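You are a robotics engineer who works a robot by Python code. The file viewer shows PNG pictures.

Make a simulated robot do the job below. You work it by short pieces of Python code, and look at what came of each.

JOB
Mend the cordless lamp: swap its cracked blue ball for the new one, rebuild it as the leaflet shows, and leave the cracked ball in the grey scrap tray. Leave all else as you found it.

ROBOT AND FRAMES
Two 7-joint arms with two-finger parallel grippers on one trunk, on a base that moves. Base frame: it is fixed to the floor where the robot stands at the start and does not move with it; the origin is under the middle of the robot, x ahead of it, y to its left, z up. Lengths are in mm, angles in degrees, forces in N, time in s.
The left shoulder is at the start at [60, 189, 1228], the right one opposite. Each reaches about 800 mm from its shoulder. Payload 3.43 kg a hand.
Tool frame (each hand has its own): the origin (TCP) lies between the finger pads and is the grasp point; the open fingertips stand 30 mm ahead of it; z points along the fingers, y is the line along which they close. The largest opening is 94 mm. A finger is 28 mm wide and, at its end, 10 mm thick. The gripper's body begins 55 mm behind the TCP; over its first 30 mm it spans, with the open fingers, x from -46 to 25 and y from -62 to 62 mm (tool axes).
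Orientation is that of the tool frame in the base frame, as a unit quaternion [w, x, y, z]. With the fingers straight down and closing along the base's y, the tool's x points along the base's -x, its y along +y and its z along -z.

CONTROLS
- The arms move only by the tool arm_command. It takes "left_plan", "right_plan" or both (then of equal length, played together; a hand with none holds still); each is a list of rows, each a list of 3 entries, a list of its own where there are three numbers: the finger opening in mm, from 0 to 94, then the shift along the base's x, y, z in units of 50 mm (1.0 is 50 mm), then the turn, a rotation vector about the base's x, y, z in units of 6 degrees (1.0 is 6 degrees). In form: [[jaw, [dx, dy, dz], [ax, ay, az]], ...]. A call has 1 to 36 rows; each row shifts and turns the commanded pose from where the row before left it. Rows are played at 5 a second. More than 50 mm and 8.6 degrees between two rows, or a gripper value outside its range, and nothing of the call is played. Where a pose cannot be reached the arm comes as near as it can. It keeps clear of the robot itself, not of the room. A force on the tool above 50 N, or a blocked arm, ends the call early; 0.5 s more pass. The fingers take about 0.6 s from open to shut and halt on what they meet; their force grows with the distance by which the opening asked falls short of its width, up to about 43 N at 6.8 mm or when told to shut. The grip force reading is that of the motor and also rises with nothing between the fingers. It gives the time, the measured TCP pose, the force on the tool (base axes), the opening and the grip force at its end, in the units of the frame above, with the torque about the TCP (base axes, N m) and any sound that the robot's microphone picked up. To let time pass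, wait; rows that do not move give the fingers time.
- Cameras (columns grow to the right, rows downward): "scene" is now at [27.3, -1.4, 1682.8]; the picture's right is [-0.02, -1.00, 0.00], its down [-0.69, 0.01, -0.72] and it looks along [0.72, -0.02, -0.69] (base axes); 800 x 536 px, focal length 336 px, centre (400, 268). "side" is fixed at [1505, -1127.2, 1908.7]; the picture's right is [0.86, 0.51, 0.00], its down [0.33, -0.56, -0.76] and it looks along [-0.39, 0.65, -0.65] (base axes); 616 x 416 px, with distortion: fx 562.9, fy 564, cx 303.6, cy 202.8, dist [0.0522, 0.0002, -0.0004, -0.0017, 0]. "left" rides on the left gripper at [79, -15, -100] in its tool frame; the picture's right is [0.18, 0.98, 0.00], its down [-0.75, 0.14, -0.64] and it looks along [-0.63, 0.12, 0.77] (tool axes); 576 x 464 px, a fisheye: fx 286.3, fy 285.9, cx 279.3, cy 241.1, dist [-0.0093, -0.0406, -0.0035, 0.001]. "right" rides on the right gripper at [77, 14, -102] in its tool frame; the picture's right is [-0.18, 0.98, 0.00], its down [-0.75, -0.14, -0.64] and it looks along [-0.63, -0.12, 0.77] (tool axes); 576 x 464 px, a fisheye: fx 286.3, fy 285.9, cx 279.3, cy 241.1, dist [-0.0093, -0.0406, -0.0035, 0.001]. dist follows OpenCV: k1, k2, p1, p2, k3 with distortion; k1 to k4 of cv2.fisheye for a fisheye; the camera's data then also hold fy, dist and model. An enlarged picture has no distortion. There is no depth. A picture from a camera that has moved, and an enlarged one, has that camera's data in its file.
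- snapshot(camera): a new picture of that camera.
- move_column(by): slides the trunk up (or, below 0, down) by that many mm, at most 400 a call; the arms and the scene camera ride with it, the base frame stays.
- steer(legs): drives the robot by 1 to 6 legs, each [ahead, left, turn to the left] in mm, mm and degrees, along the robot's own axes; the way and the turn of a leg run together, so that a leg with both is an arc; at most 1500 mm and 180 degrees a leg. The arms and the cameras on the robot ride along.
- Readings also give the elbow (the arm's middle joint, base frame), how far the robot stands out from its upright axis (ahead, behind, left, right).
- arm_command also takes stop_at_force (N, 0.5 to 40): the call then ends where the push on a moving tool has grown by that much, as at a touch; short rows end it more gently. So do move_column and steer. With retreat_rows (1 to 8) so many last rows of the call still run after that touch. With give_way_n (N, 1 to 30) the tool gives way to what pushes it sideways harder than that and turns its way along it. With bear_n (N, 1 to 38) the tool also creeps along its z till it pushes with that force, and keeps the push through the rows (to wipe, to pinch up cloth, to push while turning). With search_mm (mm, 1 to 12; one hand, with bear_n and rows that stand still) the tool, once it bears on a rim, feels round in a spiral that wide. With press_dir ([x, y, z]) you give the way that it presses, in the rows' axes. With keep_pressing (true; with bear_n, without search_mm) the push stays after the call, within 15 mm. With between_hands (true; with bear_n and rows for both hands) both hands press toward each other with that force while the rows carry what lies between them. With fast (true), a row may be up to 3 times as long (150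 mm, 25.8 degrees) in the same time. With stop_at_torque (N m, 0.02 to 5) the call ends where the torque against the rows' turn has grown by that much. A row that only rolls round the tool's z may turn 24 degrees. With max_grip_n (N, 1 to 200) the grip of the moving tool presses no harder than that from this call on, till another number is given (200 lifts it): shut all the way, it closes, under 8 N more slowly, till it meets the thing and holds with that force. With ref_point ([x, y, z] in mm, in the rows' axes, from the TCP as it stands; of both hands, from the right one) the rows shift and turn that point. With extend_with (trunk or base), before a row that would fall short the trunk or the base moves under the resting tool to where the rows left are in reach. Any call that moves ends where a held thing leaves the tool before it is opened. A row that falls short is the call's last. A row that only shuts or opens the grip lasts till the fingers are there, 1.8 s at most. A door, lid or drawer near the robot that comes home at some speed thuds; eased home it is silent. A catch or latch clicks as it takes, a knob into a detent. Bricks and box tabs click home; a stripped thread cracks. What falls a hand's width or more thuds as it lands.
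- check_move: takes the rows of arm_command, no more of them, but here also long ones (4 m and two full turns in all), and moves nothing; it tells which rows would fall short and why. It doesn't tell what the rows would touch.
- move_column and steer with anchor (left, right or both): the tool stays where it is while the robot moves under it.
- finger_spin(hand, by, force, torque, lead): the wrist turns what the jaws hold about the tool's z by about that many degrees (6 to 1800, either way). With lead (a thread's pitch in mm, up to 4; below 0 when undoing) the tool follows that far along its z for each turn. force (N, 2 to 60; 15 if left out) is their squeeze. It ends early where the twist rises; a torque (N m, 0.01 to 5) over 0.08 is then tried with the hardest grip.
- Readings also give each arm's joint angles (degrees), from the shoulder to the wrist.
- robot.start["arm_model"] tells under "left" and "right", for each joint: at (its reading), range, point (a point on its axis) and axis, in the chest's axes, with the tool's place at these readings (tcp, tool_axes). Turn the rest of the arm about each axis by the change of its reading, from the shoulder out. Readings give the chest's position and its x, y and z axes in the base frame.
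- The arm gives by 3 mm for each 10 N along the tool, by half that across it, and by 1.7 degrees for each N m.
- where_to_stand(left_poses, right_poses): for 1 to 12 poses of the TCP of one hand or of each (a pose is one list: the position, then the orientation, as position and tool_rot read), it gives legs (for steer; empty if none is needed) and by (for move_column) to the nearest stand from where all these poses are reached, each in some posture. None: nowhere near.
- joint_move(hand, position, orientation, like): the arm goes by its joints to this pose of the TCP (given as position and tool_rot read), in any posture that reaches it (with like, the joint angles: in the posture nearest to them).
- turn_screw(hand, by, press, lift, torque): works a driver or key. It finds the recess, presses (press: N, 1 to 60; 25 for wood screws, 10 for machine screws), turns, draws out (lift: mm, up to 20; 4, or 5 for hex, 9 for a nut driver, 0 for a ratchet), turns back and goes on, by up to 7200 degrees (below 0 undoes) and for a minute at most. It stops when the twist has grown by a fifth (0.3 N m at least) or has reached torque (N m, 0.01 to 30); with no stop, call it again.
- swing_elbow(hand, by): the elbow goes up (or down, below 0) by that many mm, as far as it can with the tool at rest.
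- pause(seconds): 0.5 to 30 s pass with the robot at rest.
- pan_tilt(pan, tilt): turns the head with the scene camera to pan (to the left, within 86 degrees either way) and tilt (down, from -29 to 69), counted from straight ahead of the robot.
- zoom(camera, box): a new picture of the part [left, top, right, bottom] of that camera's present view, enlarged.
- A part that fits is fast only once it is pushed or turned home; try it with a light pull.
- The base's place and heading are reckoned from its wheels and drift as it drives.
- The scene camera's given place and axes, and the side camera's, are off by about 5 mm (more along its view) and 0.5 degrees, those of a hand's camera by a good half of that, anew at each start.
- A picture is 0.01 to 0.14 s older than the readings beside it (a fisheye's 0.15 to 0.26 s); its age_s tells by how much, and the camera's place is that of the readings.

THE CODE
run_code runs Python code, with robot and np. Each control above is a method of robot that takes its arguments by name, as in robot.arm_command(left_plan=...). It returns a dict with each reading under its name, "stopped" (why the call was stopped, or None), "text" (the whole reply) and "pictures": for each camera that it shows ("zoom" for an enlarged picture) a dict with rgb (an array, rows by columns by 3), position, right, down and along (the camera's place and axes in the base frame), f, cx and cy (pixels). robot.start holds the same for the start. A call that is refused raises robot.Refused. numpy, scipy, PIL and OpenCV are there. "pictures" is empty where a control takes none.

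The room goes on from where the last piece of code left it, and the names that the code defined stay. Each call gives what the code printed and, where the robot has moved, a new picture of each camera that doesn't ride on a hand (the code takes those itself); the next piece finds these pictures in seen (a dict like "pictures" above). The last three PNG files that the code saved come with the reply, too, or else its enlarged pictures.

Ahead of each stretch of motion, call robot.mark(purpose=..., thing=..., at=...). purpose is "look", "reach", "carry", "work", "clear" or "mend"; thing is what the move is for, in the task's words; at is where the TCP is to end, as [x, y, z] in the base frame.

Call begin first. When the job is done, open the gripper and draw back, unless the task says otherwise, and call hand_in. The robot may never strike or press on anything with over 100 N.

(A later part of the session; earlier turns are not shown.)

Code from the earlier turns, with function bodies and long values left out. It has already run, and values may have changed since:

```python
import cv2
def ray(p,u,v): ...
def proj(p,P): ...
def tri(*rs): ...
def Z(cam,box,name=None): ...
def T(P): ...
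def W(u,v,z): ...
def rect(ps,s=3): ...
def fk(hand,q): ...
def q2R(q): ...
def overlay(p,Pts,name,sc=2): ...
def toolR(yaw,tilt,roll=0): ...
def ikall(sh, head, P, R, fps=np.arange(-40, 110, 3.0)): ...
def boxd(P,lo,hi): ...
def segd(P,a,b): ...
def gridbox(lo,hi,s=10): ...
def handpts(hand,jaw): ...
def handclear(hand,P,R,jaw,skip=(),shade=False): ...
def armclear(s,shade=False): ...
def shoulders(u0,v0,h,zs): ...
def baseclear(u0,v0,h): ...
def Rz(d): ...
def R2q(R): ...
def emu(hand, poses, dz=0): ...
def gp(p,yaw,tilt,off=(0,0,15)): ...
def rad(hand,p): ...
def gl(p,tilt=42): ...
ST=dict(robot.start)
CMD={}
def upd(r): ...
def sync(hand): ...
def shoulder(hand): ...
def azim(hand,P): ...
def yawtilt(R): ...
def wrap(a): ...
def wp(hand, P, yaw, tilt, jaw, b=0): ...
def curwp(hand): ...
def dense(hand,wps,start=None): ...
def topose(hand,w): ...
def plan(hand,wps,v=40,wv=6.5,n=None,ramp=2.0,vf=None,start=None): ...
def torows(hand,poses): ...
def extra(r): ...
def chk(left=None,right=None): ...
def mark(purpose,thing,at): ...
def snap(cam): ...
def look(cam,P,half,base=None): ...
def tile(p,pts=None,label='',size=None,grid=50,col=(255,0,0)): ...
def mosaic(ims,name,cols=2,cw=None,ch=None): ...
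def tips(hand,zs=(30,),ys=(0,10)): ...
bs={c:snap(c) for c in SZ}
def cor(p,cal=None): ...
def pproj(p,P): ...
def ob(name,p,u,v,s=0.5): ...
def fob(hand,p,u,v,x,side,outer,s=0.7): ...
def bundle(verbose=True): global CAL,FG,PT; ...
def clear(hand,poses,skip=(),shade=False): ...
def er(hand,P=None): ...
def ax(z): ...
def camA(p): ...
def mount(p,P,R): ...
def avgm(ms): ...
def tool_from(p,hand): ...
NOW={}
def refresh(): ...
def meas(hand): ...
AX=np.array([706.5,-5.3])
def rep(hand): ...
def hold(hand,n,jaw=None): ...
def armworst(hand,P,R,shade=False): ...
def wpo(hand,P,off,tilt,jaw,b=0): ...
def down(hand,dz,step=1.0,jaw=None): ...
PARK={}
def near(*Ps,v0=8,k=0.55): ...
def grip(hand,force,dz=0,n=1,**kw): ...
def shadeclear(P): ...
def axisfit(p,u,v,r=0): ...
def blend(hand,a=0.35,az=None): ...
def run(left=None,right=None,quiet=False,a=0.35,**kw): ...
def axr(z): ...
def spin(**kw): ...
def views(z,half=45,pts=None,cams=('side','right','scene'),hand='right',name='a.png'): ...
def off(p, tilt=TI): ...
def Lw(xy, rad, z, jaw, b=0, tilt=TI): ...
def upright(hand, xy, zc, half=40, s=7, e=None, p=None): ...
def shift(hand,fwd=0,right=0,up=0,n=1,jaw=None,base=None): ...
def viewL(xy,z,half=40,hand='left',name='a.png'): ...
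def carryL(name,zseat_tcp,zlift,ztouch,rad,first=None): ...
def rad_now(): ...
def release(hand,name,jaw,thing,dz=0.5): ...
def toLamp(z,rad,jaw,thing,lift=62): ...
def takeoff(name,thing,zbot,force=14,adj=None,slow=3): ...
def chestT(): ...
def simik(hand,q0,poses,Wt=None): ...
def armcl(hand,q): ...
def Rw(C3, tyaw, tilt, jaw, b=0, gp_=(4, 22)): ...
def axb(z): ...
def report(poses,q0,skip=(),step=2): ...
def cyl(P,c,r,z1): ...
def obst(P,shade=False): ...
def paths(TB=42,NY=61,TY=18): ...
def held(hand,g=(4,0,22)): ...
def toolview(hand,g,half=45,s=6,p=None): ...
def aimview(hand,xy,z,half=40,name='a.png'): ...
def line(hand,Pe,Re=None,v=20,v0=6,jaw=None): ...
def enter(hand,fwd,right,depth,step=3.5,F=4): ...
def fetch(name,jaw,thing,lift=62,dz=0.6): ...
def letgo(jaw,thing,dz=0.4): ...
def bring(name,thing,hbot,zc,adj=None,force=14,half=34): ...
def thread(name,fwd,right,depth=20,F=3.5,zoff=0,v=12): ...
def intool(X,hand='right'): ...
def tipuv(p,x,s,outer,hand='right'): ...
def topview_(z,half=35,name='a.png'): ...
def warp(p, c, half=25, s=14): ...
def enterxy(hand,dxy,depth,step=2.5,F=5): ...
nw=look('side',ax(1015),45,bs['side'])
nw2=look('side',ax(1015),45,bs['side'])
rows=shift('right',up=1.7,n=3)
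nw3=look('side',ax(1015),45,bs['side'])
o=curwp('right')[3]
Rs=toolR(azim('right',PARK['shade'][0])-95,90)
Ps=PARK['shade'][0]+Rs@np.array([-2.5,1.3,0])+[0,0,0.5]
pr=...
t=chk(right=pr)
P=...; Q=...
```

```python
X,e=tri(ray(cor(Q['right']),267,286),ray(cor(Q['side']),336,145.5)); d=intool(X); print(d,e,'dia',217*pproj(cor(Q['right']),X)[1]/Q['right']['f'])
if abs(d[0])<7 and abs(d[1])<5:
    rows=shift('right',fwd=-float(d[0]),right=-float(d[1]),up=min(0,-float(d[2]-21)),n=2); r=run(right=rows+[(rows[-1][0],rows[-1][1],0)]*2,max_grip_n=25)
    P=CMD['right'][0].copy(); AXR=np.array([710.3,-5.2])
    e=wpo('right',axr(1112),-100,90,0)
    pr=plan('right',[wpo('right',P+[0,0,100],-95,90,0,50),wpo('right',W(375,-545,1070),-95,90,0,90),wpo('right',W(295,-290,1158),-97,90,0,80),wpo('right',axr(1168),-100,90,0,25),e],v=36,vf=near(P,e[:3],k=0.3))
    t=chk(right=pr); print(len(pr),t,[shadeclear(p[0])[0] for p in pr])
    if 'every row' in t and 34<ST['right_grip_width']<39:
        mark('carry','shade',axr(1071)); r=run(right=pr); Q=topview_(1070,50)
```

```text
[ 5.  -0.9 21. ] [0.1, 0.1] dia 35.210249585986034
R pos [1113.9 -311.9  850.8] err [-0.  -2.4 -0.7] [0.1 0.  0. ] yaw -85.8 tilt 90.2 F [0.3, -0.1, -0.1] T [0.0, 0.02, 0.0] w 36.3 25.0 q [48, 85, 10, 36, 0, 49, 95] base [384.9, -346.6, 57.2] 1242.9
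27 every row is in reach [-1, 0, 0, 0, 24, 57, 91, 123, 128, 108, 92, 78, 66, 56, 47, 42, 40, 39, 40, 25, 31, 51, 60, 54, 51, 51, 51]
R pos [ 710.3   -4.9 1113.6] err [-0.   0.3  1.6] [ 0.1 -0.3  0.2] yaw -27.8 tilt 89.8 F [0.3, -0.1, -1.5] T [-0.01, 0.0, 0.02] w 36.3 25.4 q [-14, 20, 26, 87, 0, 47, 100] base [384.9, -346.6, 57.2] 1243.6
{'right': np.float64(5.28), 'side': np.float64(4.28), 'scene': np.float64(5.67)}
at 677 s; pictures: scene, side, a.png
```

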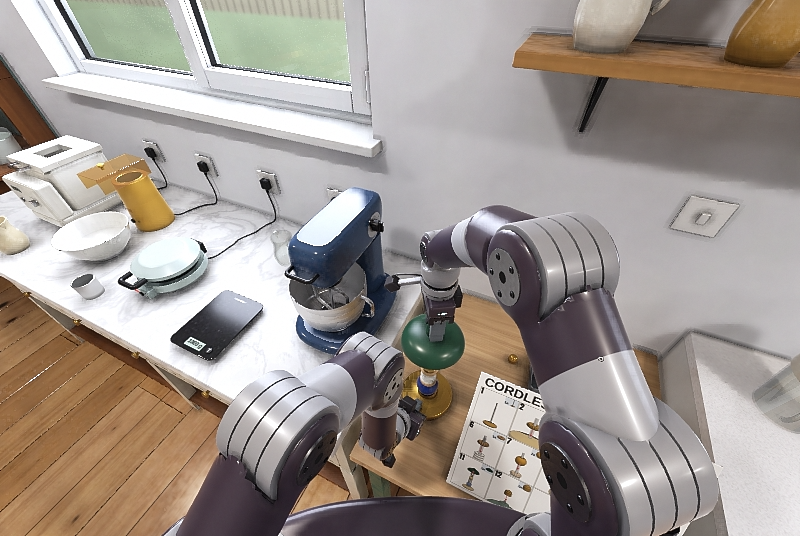

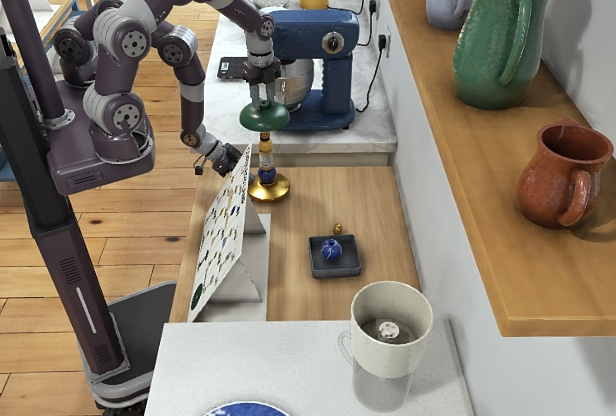

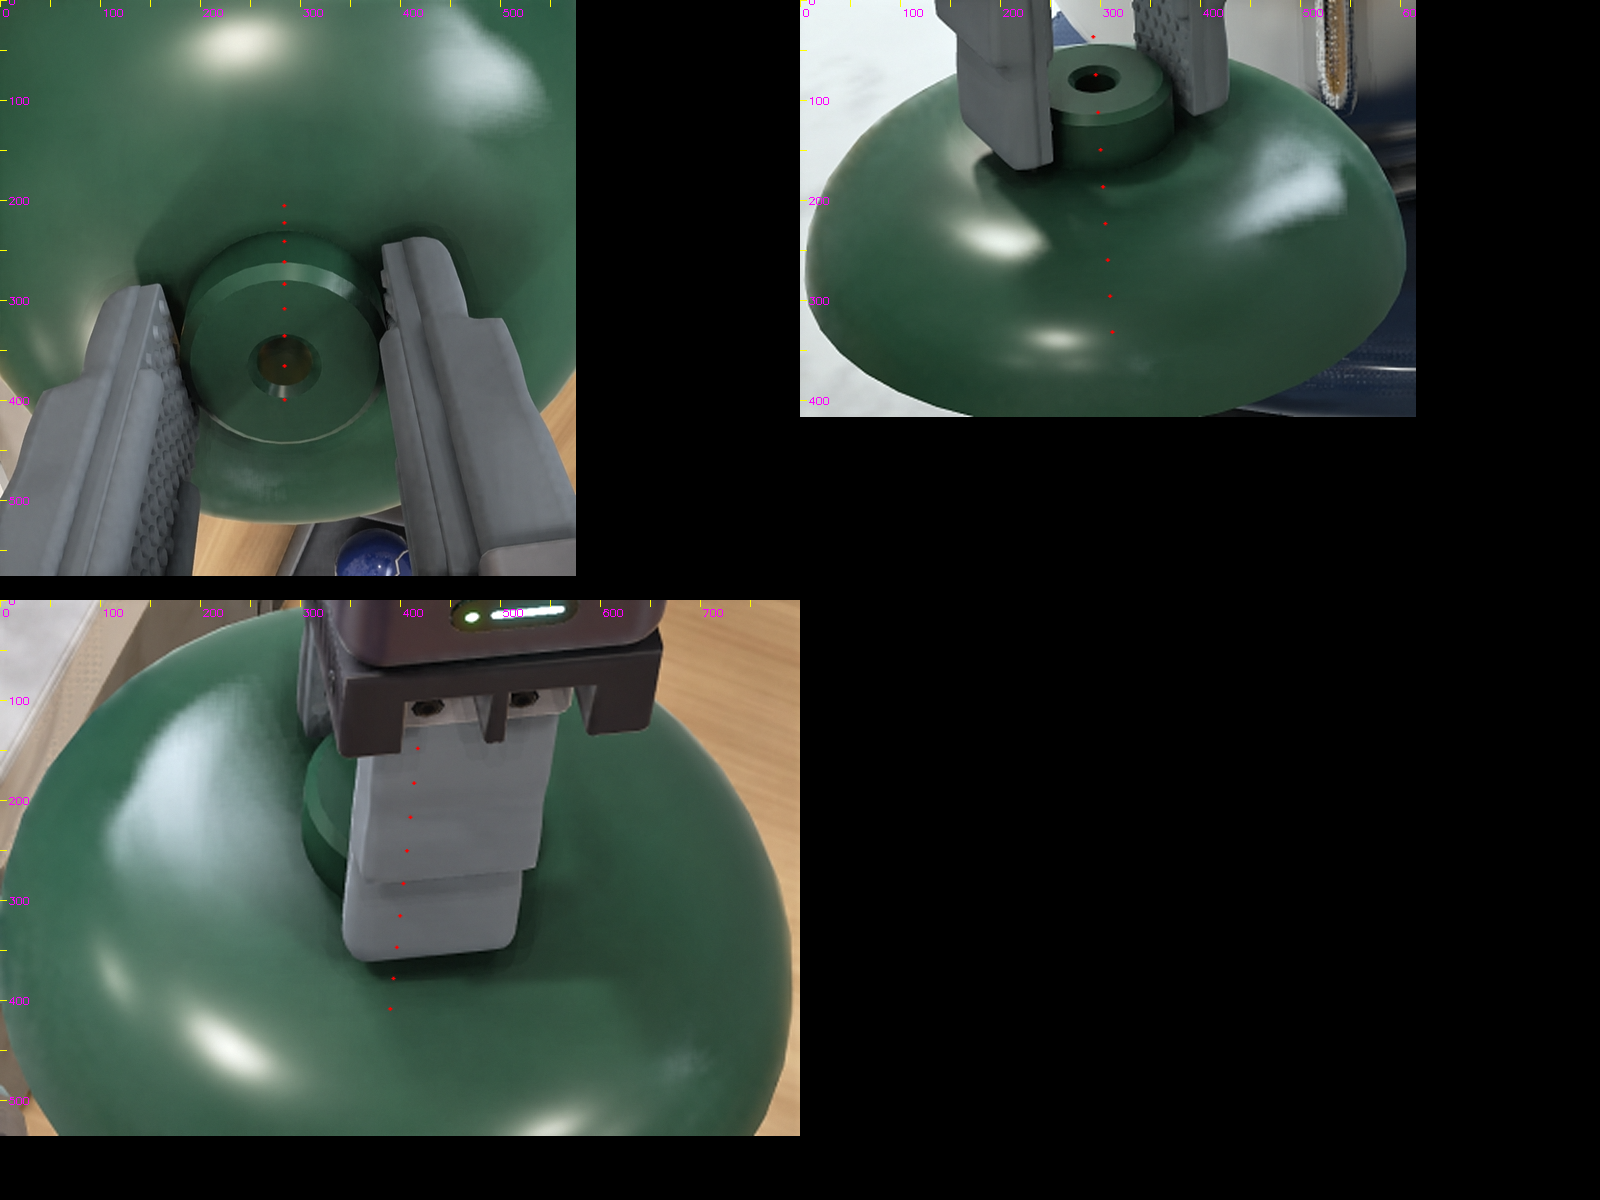

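```python
def lat(p,u,v):
    o,d=ray(cor(p),u,v); e=np.r_[AX-o[:2],0]; e/=np.linalg.norm(e); n=np.array([e[1],-e[0],0]); t=((np.r_[AX,0]-o)@e)/(d@e); X=o+d*t; return round(float((X-np.r_[AX,0])@n),2),round(float(X[2]),1),n[:2].round(2)
l=lat(Q['side'],293.5,78); print(l,'rod 2.05')
dxy=(2.05-l[0])*l[2]; print(dxy)
if np.linalg.norm(dxy)<2.5:
    r=enterxy('right',dxy*0.8,33,step=2.5,F=4)
    if not r['stopped']: r=run(right=down('right',16,1.3),stop_at_force=4,a=0.15)
    Q=topview_(1050,50)
```

```text
(3.06, 1091.5, array([0.82, 0.58])) rod 2.05
[-0.8282 -0.5858]
R pos [ 710.8   -4.7 1080. ] err [1.2 0.9 0.5] [ 0.1 -0.1  0.1] yaw -27.8 tilt 89.9 F [0.2, 0.1, -0.9] T [0.02, 0.02, 0.0] w 36.3 25.6 q [-14, 23, 28, 87, 0, 42, 100] base [384.9, -346.7, 57.2] 1243.6
  >> ['stopped in row 11 (right hand): the force on the tool changed by as much as was asked; the commanded pose now ']
R pos [ 709.4   -4.6 1071.6] err [-0.4  0.9  7.9] [ 0.1 -0.1  0. ] yaw -27.9 tilt 89.8 F [-0.2, -0.4, -1.9] T [-0.01, -0.03, -0.03] w 36.3 25.8 q [-14, 24, 28, 87, 0, 41, 100] base [384.9, -346.7, 57.2] 1243.6
{'right': np.float64(5.26), 'side': np.float64(4.25), 'scene': np.float64(5.56)}
at 683 s; pictures: scene, side, a.png
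```

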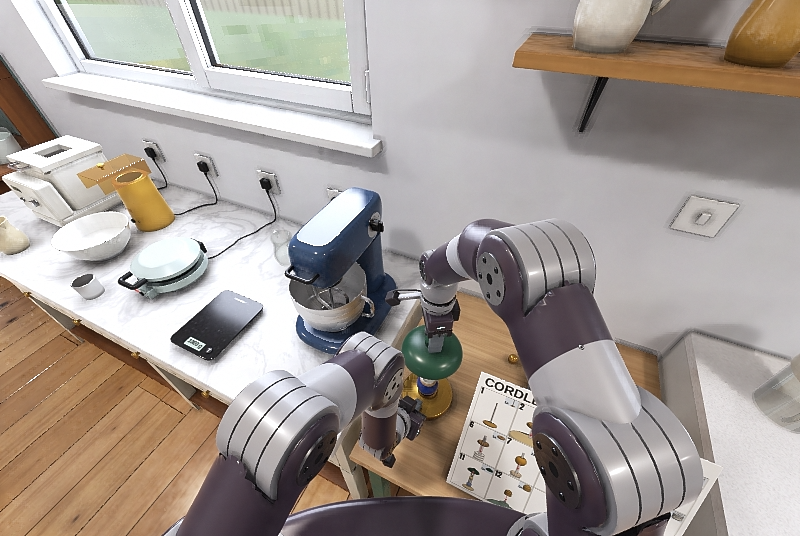

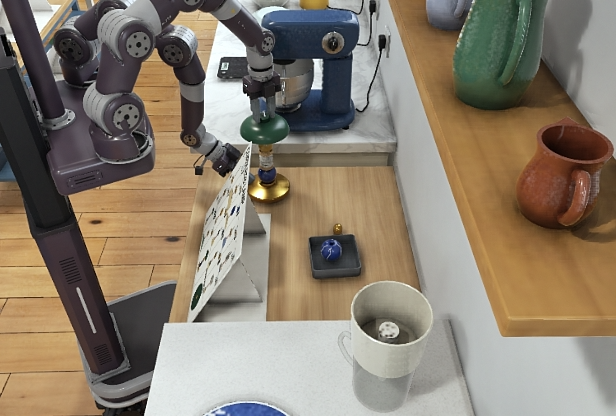

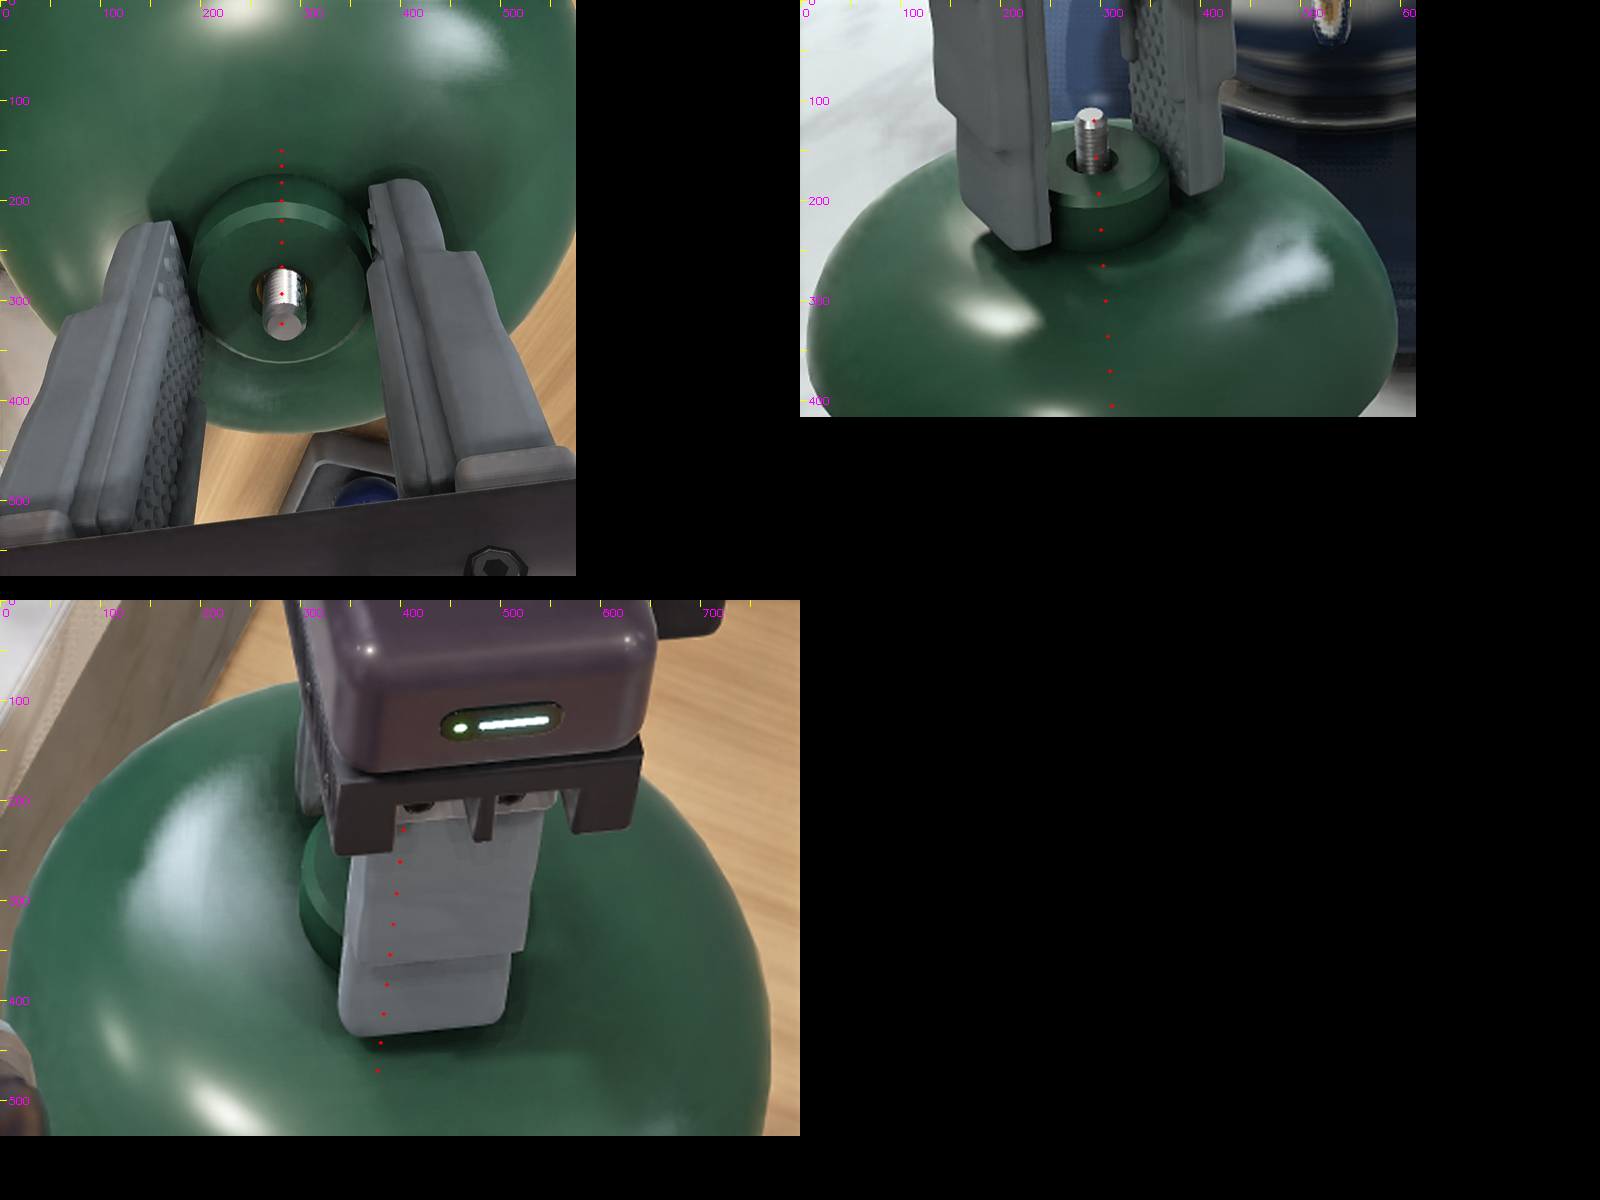

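```python
import inspect
print(curwp('right')); print(T(PARK['cap'][0]), T(NOW['right'][0]))
rep('right');rep('left'); print(FG)
Z('side',[0,0,616,416],'a.png')
```

```text
[ 709.74137386   -5.31947219 1071.56923072  -99.74662393   89.90326538
    0.            0.        ]
[ 430.2 -315.9  816. ] [ 227.  -117.6 1071.6]
R pos [ 709.4   -4.6 1071.6] err [-0.4  0.7  0. ] [ 0.1 -0.1  0. ] yaw -27.9 tilt 89.8 F [-0.2, -0.4, -1.9] T [-0.01, -0.03, -0.03] w 36.3 25.8 q [-14, 24, 28, 87, 0, 41, 100] base [384.9, -346.7, 57.2] 1243.6
L pos [645.9 -32.5 828.6] err [-0.  -1.  -3.7] [ 0.2 -0.4 -0.2] yaw 23.2 tilt 44.5 F [-2.2, -0.9, 15.3] T [0.01, -0.11, -0.03] w 0.0 30.4 q [-34, 56, 55, 76, 0, -52, 0] base [384.9, -346.7, 57.2] 1243.6
[ 0.50939149 -0.38052801 -0.4782517  -0.76227363]
at 683 s; pictures: a.png
```

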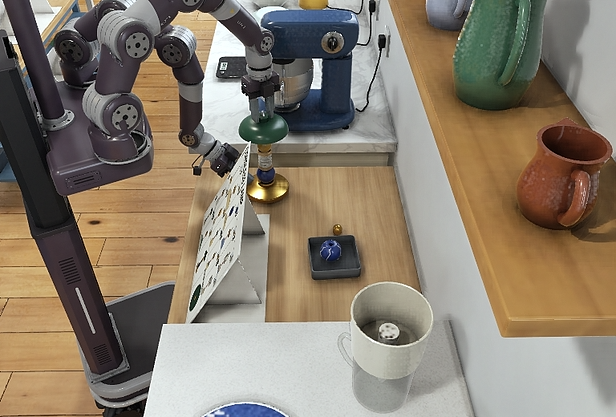

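```python
bs={c:snap(c) for c in('side','scene','right')}
C0=PARK['cap'][0].copy()
Q={c:look(c,C0-[0,0,22],40,bs[c]) for c in('side','scene')}
pts=[C0-[0,0,zz] for zz in (34.5,25,11.5)]
mosaic([tile(cor(Q[c]),pts) for c in Q],'a.png')
P0=CMD['right'][0]
wps=[wpo('right',P0+[0,0,55],-99.7,90,52,20),wpo('right',W(335,-235,1110),-98,90,48,60),wpo('right',C0+[0,0,110],-95,90,44,40),wpo('right',C0+[0,0,42],-95,90,44)]
pl=plan('right',wps,vf=near(P0,C0+[0,0,42]))
print(len(pl)); print(chk(right=pl)); print(clear('right',pl,skip=('capnut',),shade=True))
print([T(p[0]).round().tolist() for p in pl])
```

```text
17
every row is in reach
[(-3.0, 'rod'), (1.8, 'rod'), (17.6, 'rod'), (34.0, 'rod'), (47.1, 'shade'), (43.8, 'shade'), (53.3, 'shade'), (72.8, 'shade'), (95.1, 'shade'), (103.5, 'shade'), (116.3, 'shade'), (124.2, 'tray'), (88.1, 'tray'), (57.3, 'tray'), (41.7, 'tray'), (35.2, 'tray'), (33.6, 'tray')]
[[227.0, -118.0, 1075.0], [227.0, -118.0, 1086.0], [227.0, -118.0, 1107.0], [243.0, -135.0, 1124.0], [269.0, -164.0, 1120.0], [295.0, -192.0, 1116.0], [321.0, -219.0, 1107.0], [344.0, -242.0, 1086.0], [363.0, -259.0, 1056.0], [379.0, -273.0, 1024.0], [396.0, -287.0, 992.0], [413.0, -301.0, 960.0], [426.0, -312.0, 925.0], [430.0, -316.0, 892.0], [430.0, -316.0, 872.0], [430.0, -316.0, 861.0], [430.0, -316.0, 858.0]]
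at 683 s; pictures: scene, side, a.png
```

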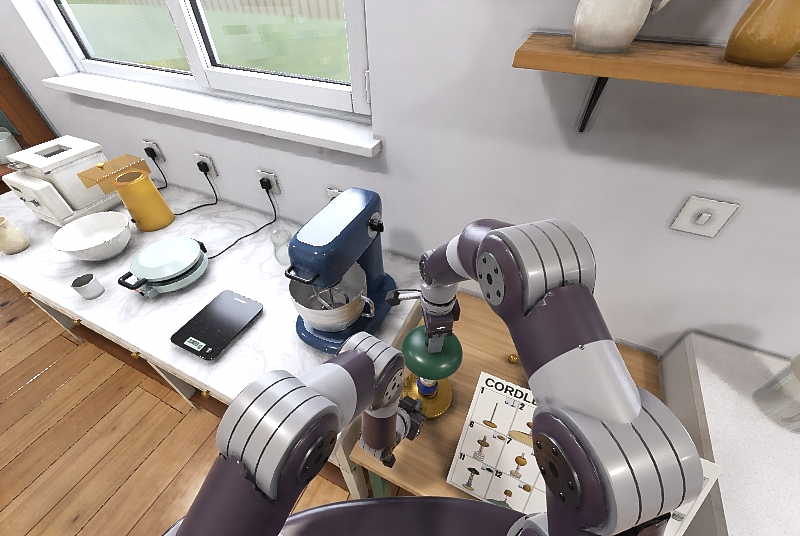

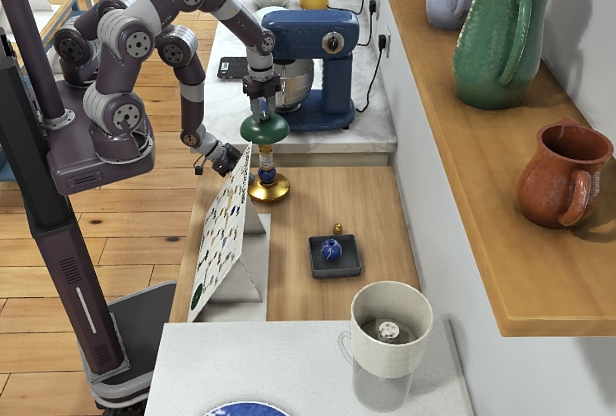

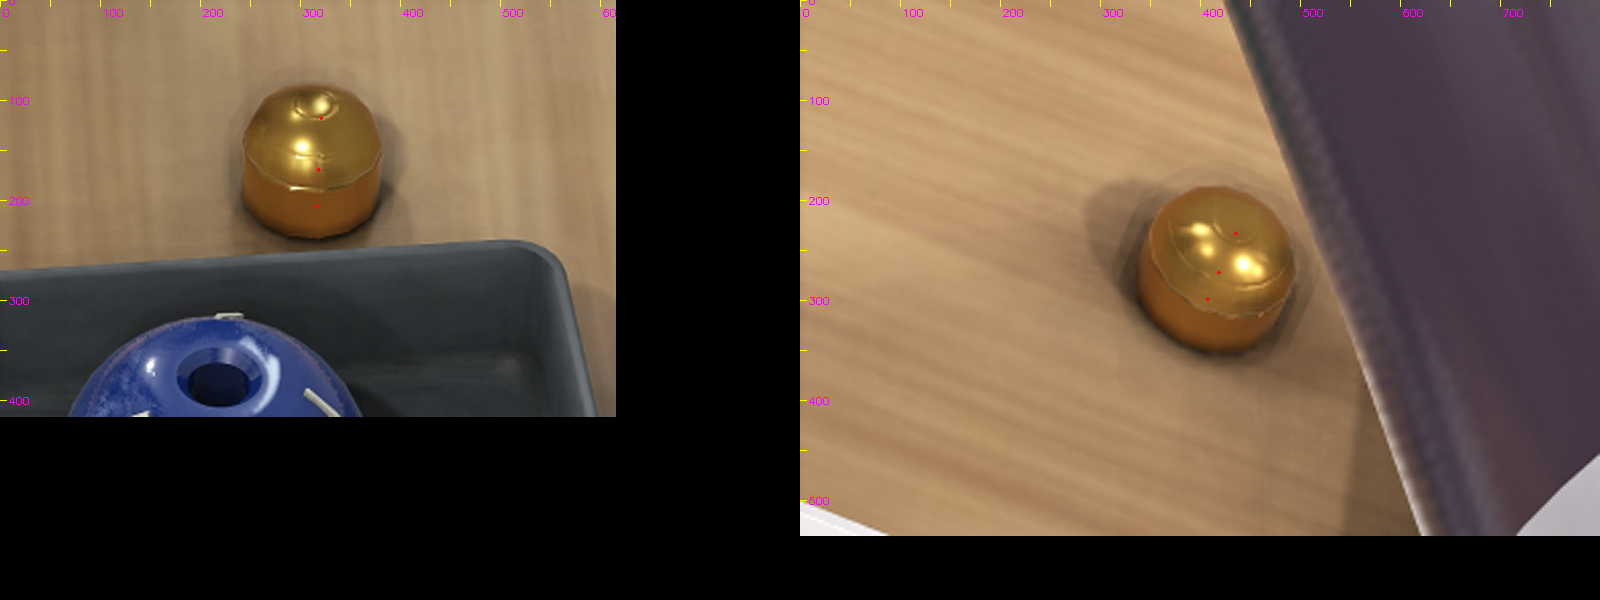

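```python
P0=CMD['right'][0].copy()
mark('clear','shade',P0+[0,0,55])
r=run(right=down('right',0.7)+down('right',0.7,jaw=52)*3)
Q=topview_(1050,50,'b.png')
```

```text
R pos [ 709.9   -4.9 1070.1] err [ 0.1  0.5 -0.8] [0. 0. 0.] yaw -27.9 tilt 89.9 F [-0.4, 0.0, -0.2] T [0.04, -0.03, 0.02] w 52.4 0.1 q [-14, 24, 28, 87, 0, 41, 100] base [384.9, -346.6, 57.2] 1243.6
{'right': np.float64(5.26), 'side': np.float64(4.25), 'scene': np.float64(5.56)}
at 684 s; pictures: scene, side, b.png
```

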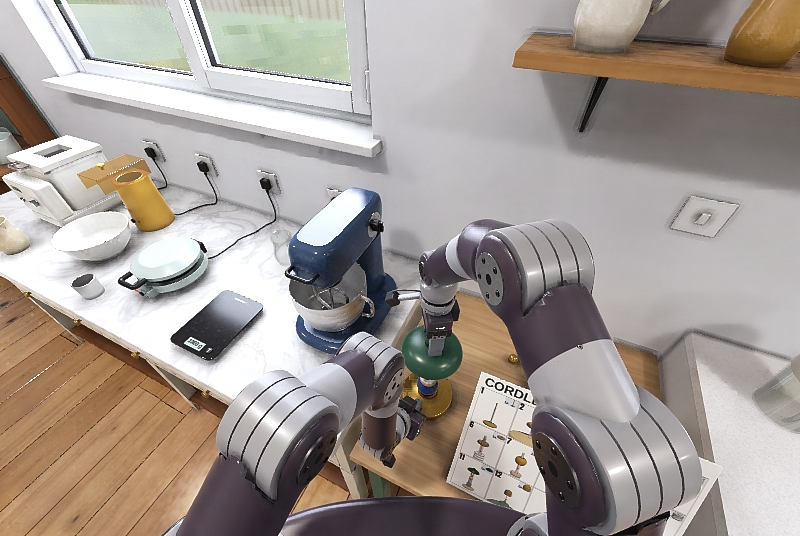

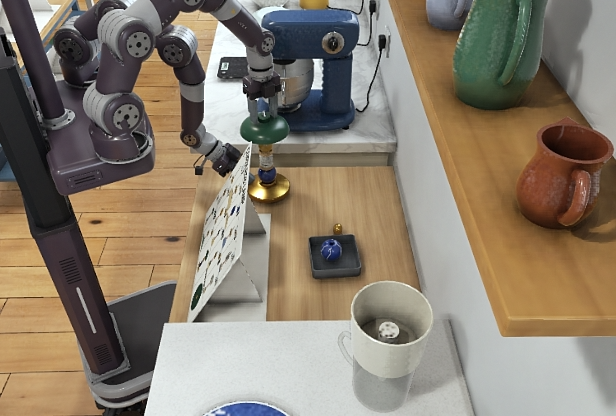

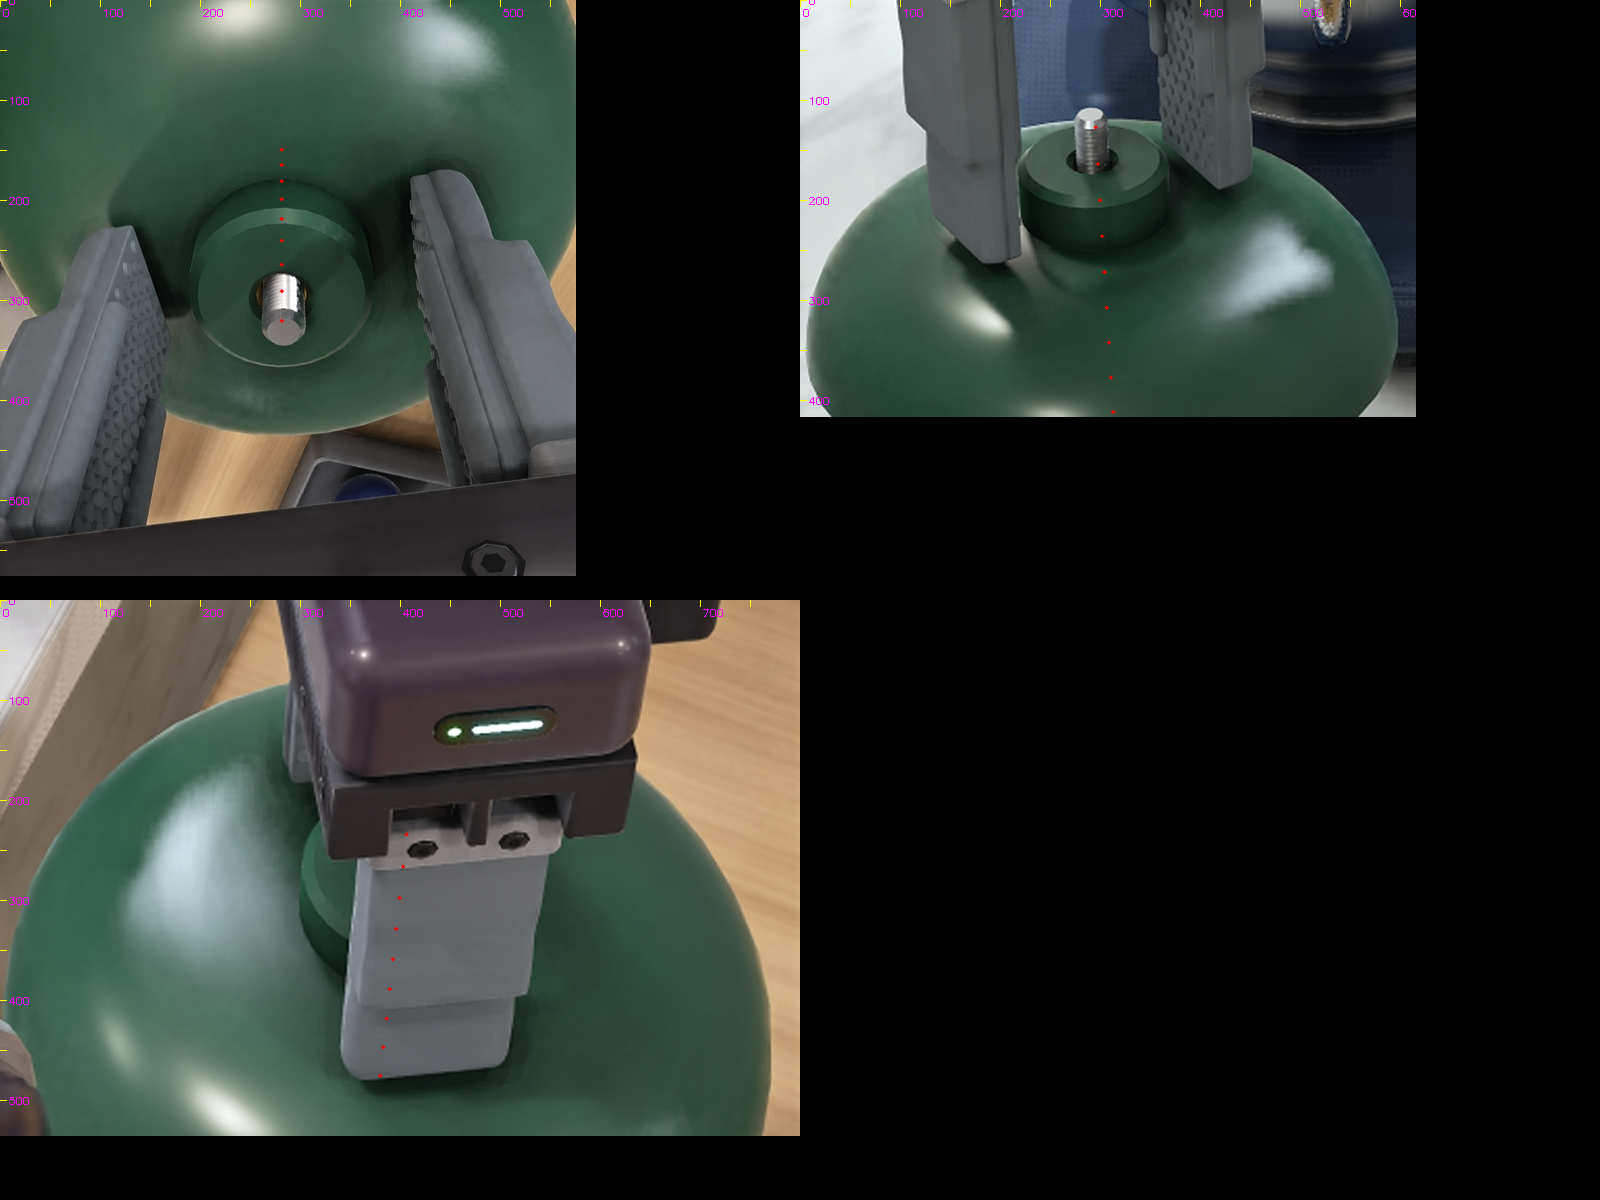

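```python
X,e=tri(ray(cor(Q['right']),283.5,328),ray(cor(Q['side']),291,114.5)); print(X,e,intool(X)); RODTOP=X.copy(); QROD=Q; NOWROD=(NOW['right'][0].copy(),NOW['right'][1].copy())
print(lat(Q['side'],291,114.5))
for x in(-14,14):
    for s in(-1,1):
        print(x,s,[tipuv(Q['side'],x,s,o) for o in(0,1)],[tipuv(Q['right'],x,s,o) for o in(0,1)])
P0=CMD['right'][0].copy()
wps=[wpo('right',P0+[0,0,55],-99.7,90,52,20),wpo('right',W(335,-235,1110),-98,90,48,60),wpo('right',C0+[0,0,110],-95,90,44,40),wpo('right',C0+[0,0,30],-95,90,44)]
pl=plan('right',wps,vf=near(P0,C0+[0,0,30]))
print(chk(right=pl)); print(clear('right',pl,skip=('capnut',),shade=True))
mark('reach','cap nut',C0)
r=run(right=pl)
bs={c:snap(c) for c in('side','scene','right')}
Q={c:look(c,C0-[0,0,10],45,bs[c]) for c in('right','side')}
mosaic([tile(cor(Q[c]),tips('right')) for c in Q],'a.png')
```

```text
[ 709.4   -4.5 1063.2] [0.4, 0.4] [0.6 0.1 6.9]
(2.36, 1062.5, array([0.82, 0.58]))
-14 -1 [array([227.2, 256.5]), array([190.8, 268.6])] [array([170.4, 339.9]), array([127.4, 346.4])]
-14 1 [array([426. , 190.2]), array([461.2, 178.5])] [array([420.1, 302. ]), array([467.2, 294.9])]
14 -1 [array([172.6, 203.9]), array([136.5, 215.7])] [array([131.7, 227.1]), array([ 83.9, 235.2])]
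14 1 [array([369.9, 139. ]), array([404.9, 127.5])] [array([411.1, 179.4]), array([464.1, 170.3])]
every row is in reach
[(1.2, 'shade'), (12.9, 'shade'), (24.9, 'rod'), (33.3, 'rod'), (46.2, 'shade'), (43.8, 'shade'), (55.3, 'shade'), (76.1, 'shade'), (98.6, 'shade'), (105.2, 'shade'), (117.8, 'shade'), (116.2, 'tray'), (79.0, 'tray'), (48.4, 'tray'), (34.8, 'tray'), (31.0, 'tray'), (30.6, 'tray')]
R pos [985.9 -67.1 846.7] err [-0.9 -2.   0.6] [0.  0.1 0.1] yaw -55.3 tilt 90.1 F [0.2, -0.8, 0.4] T [-0.01, 0.0, -0.01] w 44.2 0.0 q [18, 81, 15, 40, 0, 44, 95] base [384.9, -346.6, 57.2] 1243.7
at 688 s; pictures: scene, side, a.png
```

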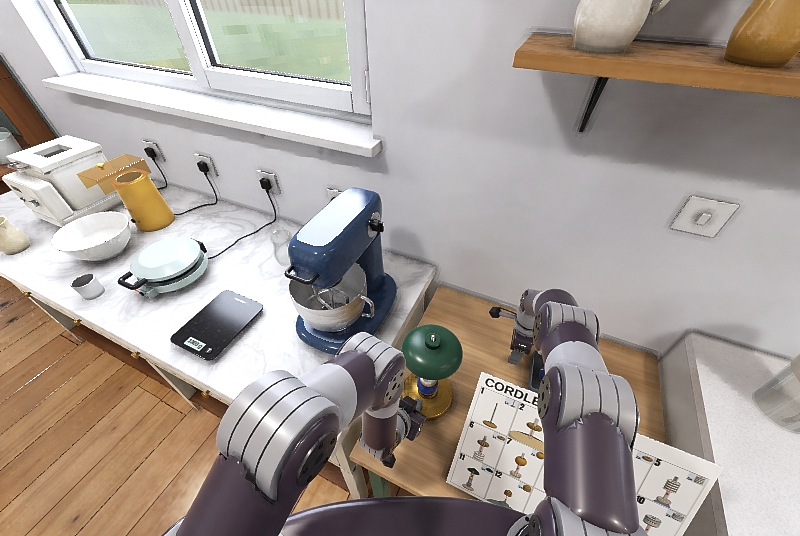

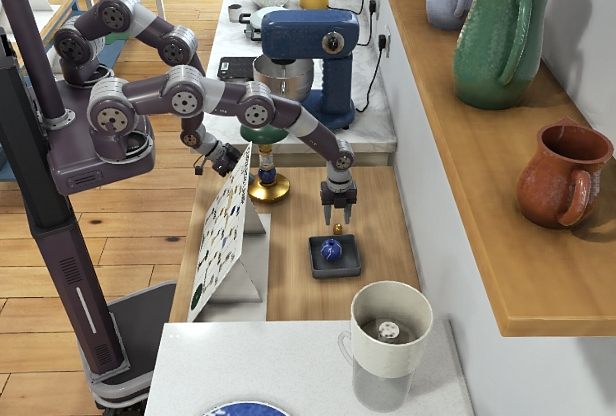

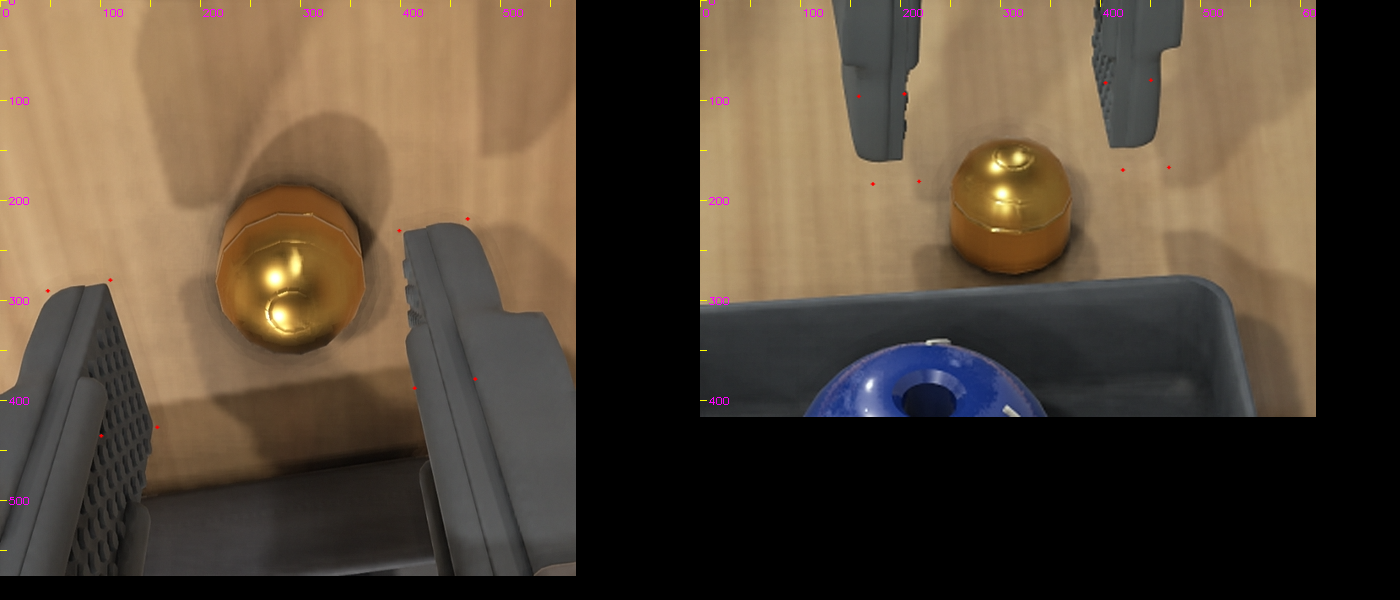

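```python
for x in(-14,14):
    for s in(-1,1):
        print(x,s,[tipuv(Q['side'],x,s,o) for o in(0,1)],[tipuv(Q['right'],x,s,o) for o in(0,1)])
pred=(tipuv(Q['side'],-14,-1,0)+tipuv(Q['side'],-14,1,0))/2; obs=np.array([(203+410)/2,(160+147)/2]); sh=pred-obs; print(sh)
for d in (np.zeros(2),sh):
    X,e=tri(ray(cor(Q['right']),288,312),ray(cor(Q['side']),315+d[0],157+d[1])); print(X,e,intool(X))
# right camera alone: rays cut with known heights
o,d=ray(cor(Q['right']),288,312)
for z in (802,804.5,807): X=o+d*(z-o[2])/d[2]; print(z,X.round(1),intool(X))
im=cv2.resize(Q['right']['rgb'][160:380,180:400],None,fx=4,fy=4,interpolation=cv2.INTER_CUBIC)
im2=cv2.resize(Q['side']['rgb'][100:300,140:480],None,fx=3,fy=3,interpolation=cv2.INTER_CUBIC)
mosaic([im,im2],'a.png')
```

```text
-14 -1 [array([216.1, 176.9]), array([171.7, 179.4])] [array([152.8, 427.5]), array([ 98.6, 435.7])]
-14 1 [array([424.6, 165.3]), array([468.9, 162.8])] [array([417.6, 387.4]), array([476.2, 378.5])]
14 -1 [array([201.9,  92.4]), array([158.1,  94.8])] [array([106.9, 285.3]), array([ 46.7, 295.6])]
14 1 [array([407.8,  81. ]), array([451.5,  78.6])] [array([403.2, 234.7]), array([469.1, 223.5])]
[13.85 17.6 ]
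[987.7 -66.1 809. ] [1.2, 1.2] [-0.3  2.1 37.7]
[989.9 -67.  805.6] [0.4, 0.4] [-2.3  3.4 41. ]
802 [990.4 -69.  802. ] [-4.2  2.7 44.6]
804.5 [989.8 -67.8 804.5] [-2.8  2.9 42.1]
807 [989.2 -66.6 807. ] [-1.5  3.1 39.6]
at 688 s; pictures: none, as the robot has not moved
```

```python
def ring(c,r,z,n=24): a=np.linspace(0,2*np.pi,n,endpoint=False); return np.c_[c[0]+r*np.cos(a),c[1]+r*np.sin(a),np.full(n,z)]
def big(p,box,k,pts,sh=(0,0)):
    im=cv2.resize(p['rgb'][box[1]:box[3],box[0]:box[2]],None,fx=k,fy=k,interpolation=cv2.INTER_CUBIC)
    for u,v in proj(cor(p),pts):
        cv2.circle(im,(int(((u-sh[0]+.5-box[0])*k-.5)*16),int(((v-sh[1]+.5-box[1])*k-.5)*16)),30,(0,255,255),-1,cv2.LINE_AA,4)
    return im
c=(989.8,-67.3)
pts=np.vstack([ring(c,13.6,782),ring(c,13.6,793),[[*c,805]]])
mosaic([big(Q['right'],(180,160,400,380),3,pts),big(Q['side'],(200,100,420,300),3,pts,sh)],'c.png')
```

```text
at 688 s; pictures: c.png
```

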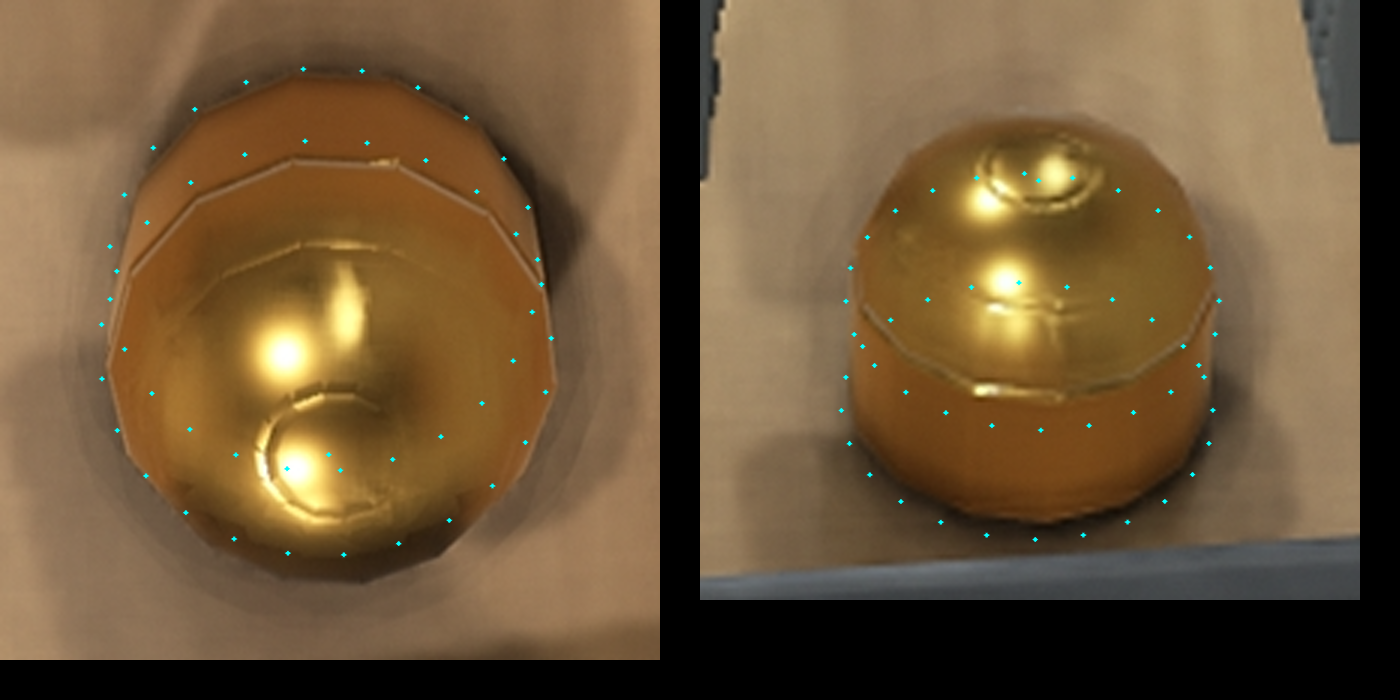

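```python
from scipy.optimize import least_squares
ur=[(131,272),(195,202),(295,160),(395,164),(487,212),(541,283),(556,380),(109,370)]
us=[(863,305),(905,358),(975,390),(1062,398),(1137,372),(1192,332)]
rs=[ray(cor(Q['right']),(u+.5)/3-.5+180,(v+.5)/3-.5+160) for u,v in ur]+[ray(cor(Q['side']),(u-700+.5)/3-.5+200+sh[0],(v+.5)/3-.5+100+sh[1]) for u,v in us]
def fitring(rs,x0,fixr=None):
    def f(x): return [np.linalg.norm((o+d*(x[2]-o[2])/d[2])[:2]-x[:2])-(fixr or x[3]) for o,d in rs]
    s=least_squares(f,x0); return s.x.round(2),s.fun.round(2)
x,e=fitring(rs,[989.8,-67.3,795,13.2]); print(x,e,intool(x[:3]))
print('cmd-now',CMD['right'][0]-NOW['right'][0])
```

```text
[989.83 -66.83 795.59  13.26] [-0.05 -0.11 -0.03  0.04  0.09  0.22  0.27 -0.15 -0.07  0.23  0.25  0.23
 -0.52 -0.4 ] [-2.1  3.4 51.1]
cmd-now [ 0.58977182  1.31556756 -0.41263747]
at 688 s; pictures: none, as the robot has not moved
```

```python
P,R=CMD['right']; dxy=x[:2]-NOW['right'][0][:2]; print(dxy)
zt=816.0-(NOW['right'][0][2]-P[2])
tgt=np.r_[P[:2]+dxy,zt]
rows=[(np.r_[P[:2]+dxy*a,P[2]+(zt-P[2])*b],R,j) for a,b,j in((.55,.12,44),(1,.4,42),(1,.7,40),(1,.92,38),(1,1,38))]
mark('reach','cap nut',tgt)
r=run(right=rows,a=0.15)
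bs={c:snap(c) for c in('side','scene','right')}
Q={c:look(c,np.r_[x[:2],798],35,bs[c]) for c in('right','side')}
P,R=NOW['right']
mosaic([tile(cor(Q[c]),np.vstack([tips('right'),[P+R@np.array([0,0,zz]) for zz in (10.5,20.4)]])) for c in Q],'a.png')
for xx in(-14,14):
    for s in(-1,1):
        print(xx,s,[tipuv(Q['side'],xx,s,o) for o in(0,1)],[tipuv(Q['right'],xx,s,o) for o in(0,1)])
```

```text
[3.92269063 0.24089423]
R pos [990.3 -66.2 814.8] err [-0.2 -0.7 -0.7] [0.3 0.1 0.1] yaw -55.3 tilt 90.3 F [0.3, -0.8, -0.8] T [-0.02, -0.02, -0.03] w 38.0 0.1 q [18, 90, 10, 33, 0, 46, 94] base [384.9, -346.6, 57.2] 1243.8
-14 -1 [array([226.5, 256.2]), array([173.8, 259.3])] [array([168.1, 329. ]), array([103.2, 338.9])]
-14 1 [array([439.7, 243.7]), array([492.2, 240.6])] [array([440.8, 287.7]), array([510.5, 277.1])]
14 -1 [array([209.1, 153.8]), array([157.1, 156.8])] [array([115.8, 158.5]), array([ 43.5, 170.8])]
14 1 [array([419.7, 141.5]), array([471.5, 138.5])] [array([420.9, 106.4]), array([499.2,  93. ])]
at 689 s; pictures: scene, side, a.png
```

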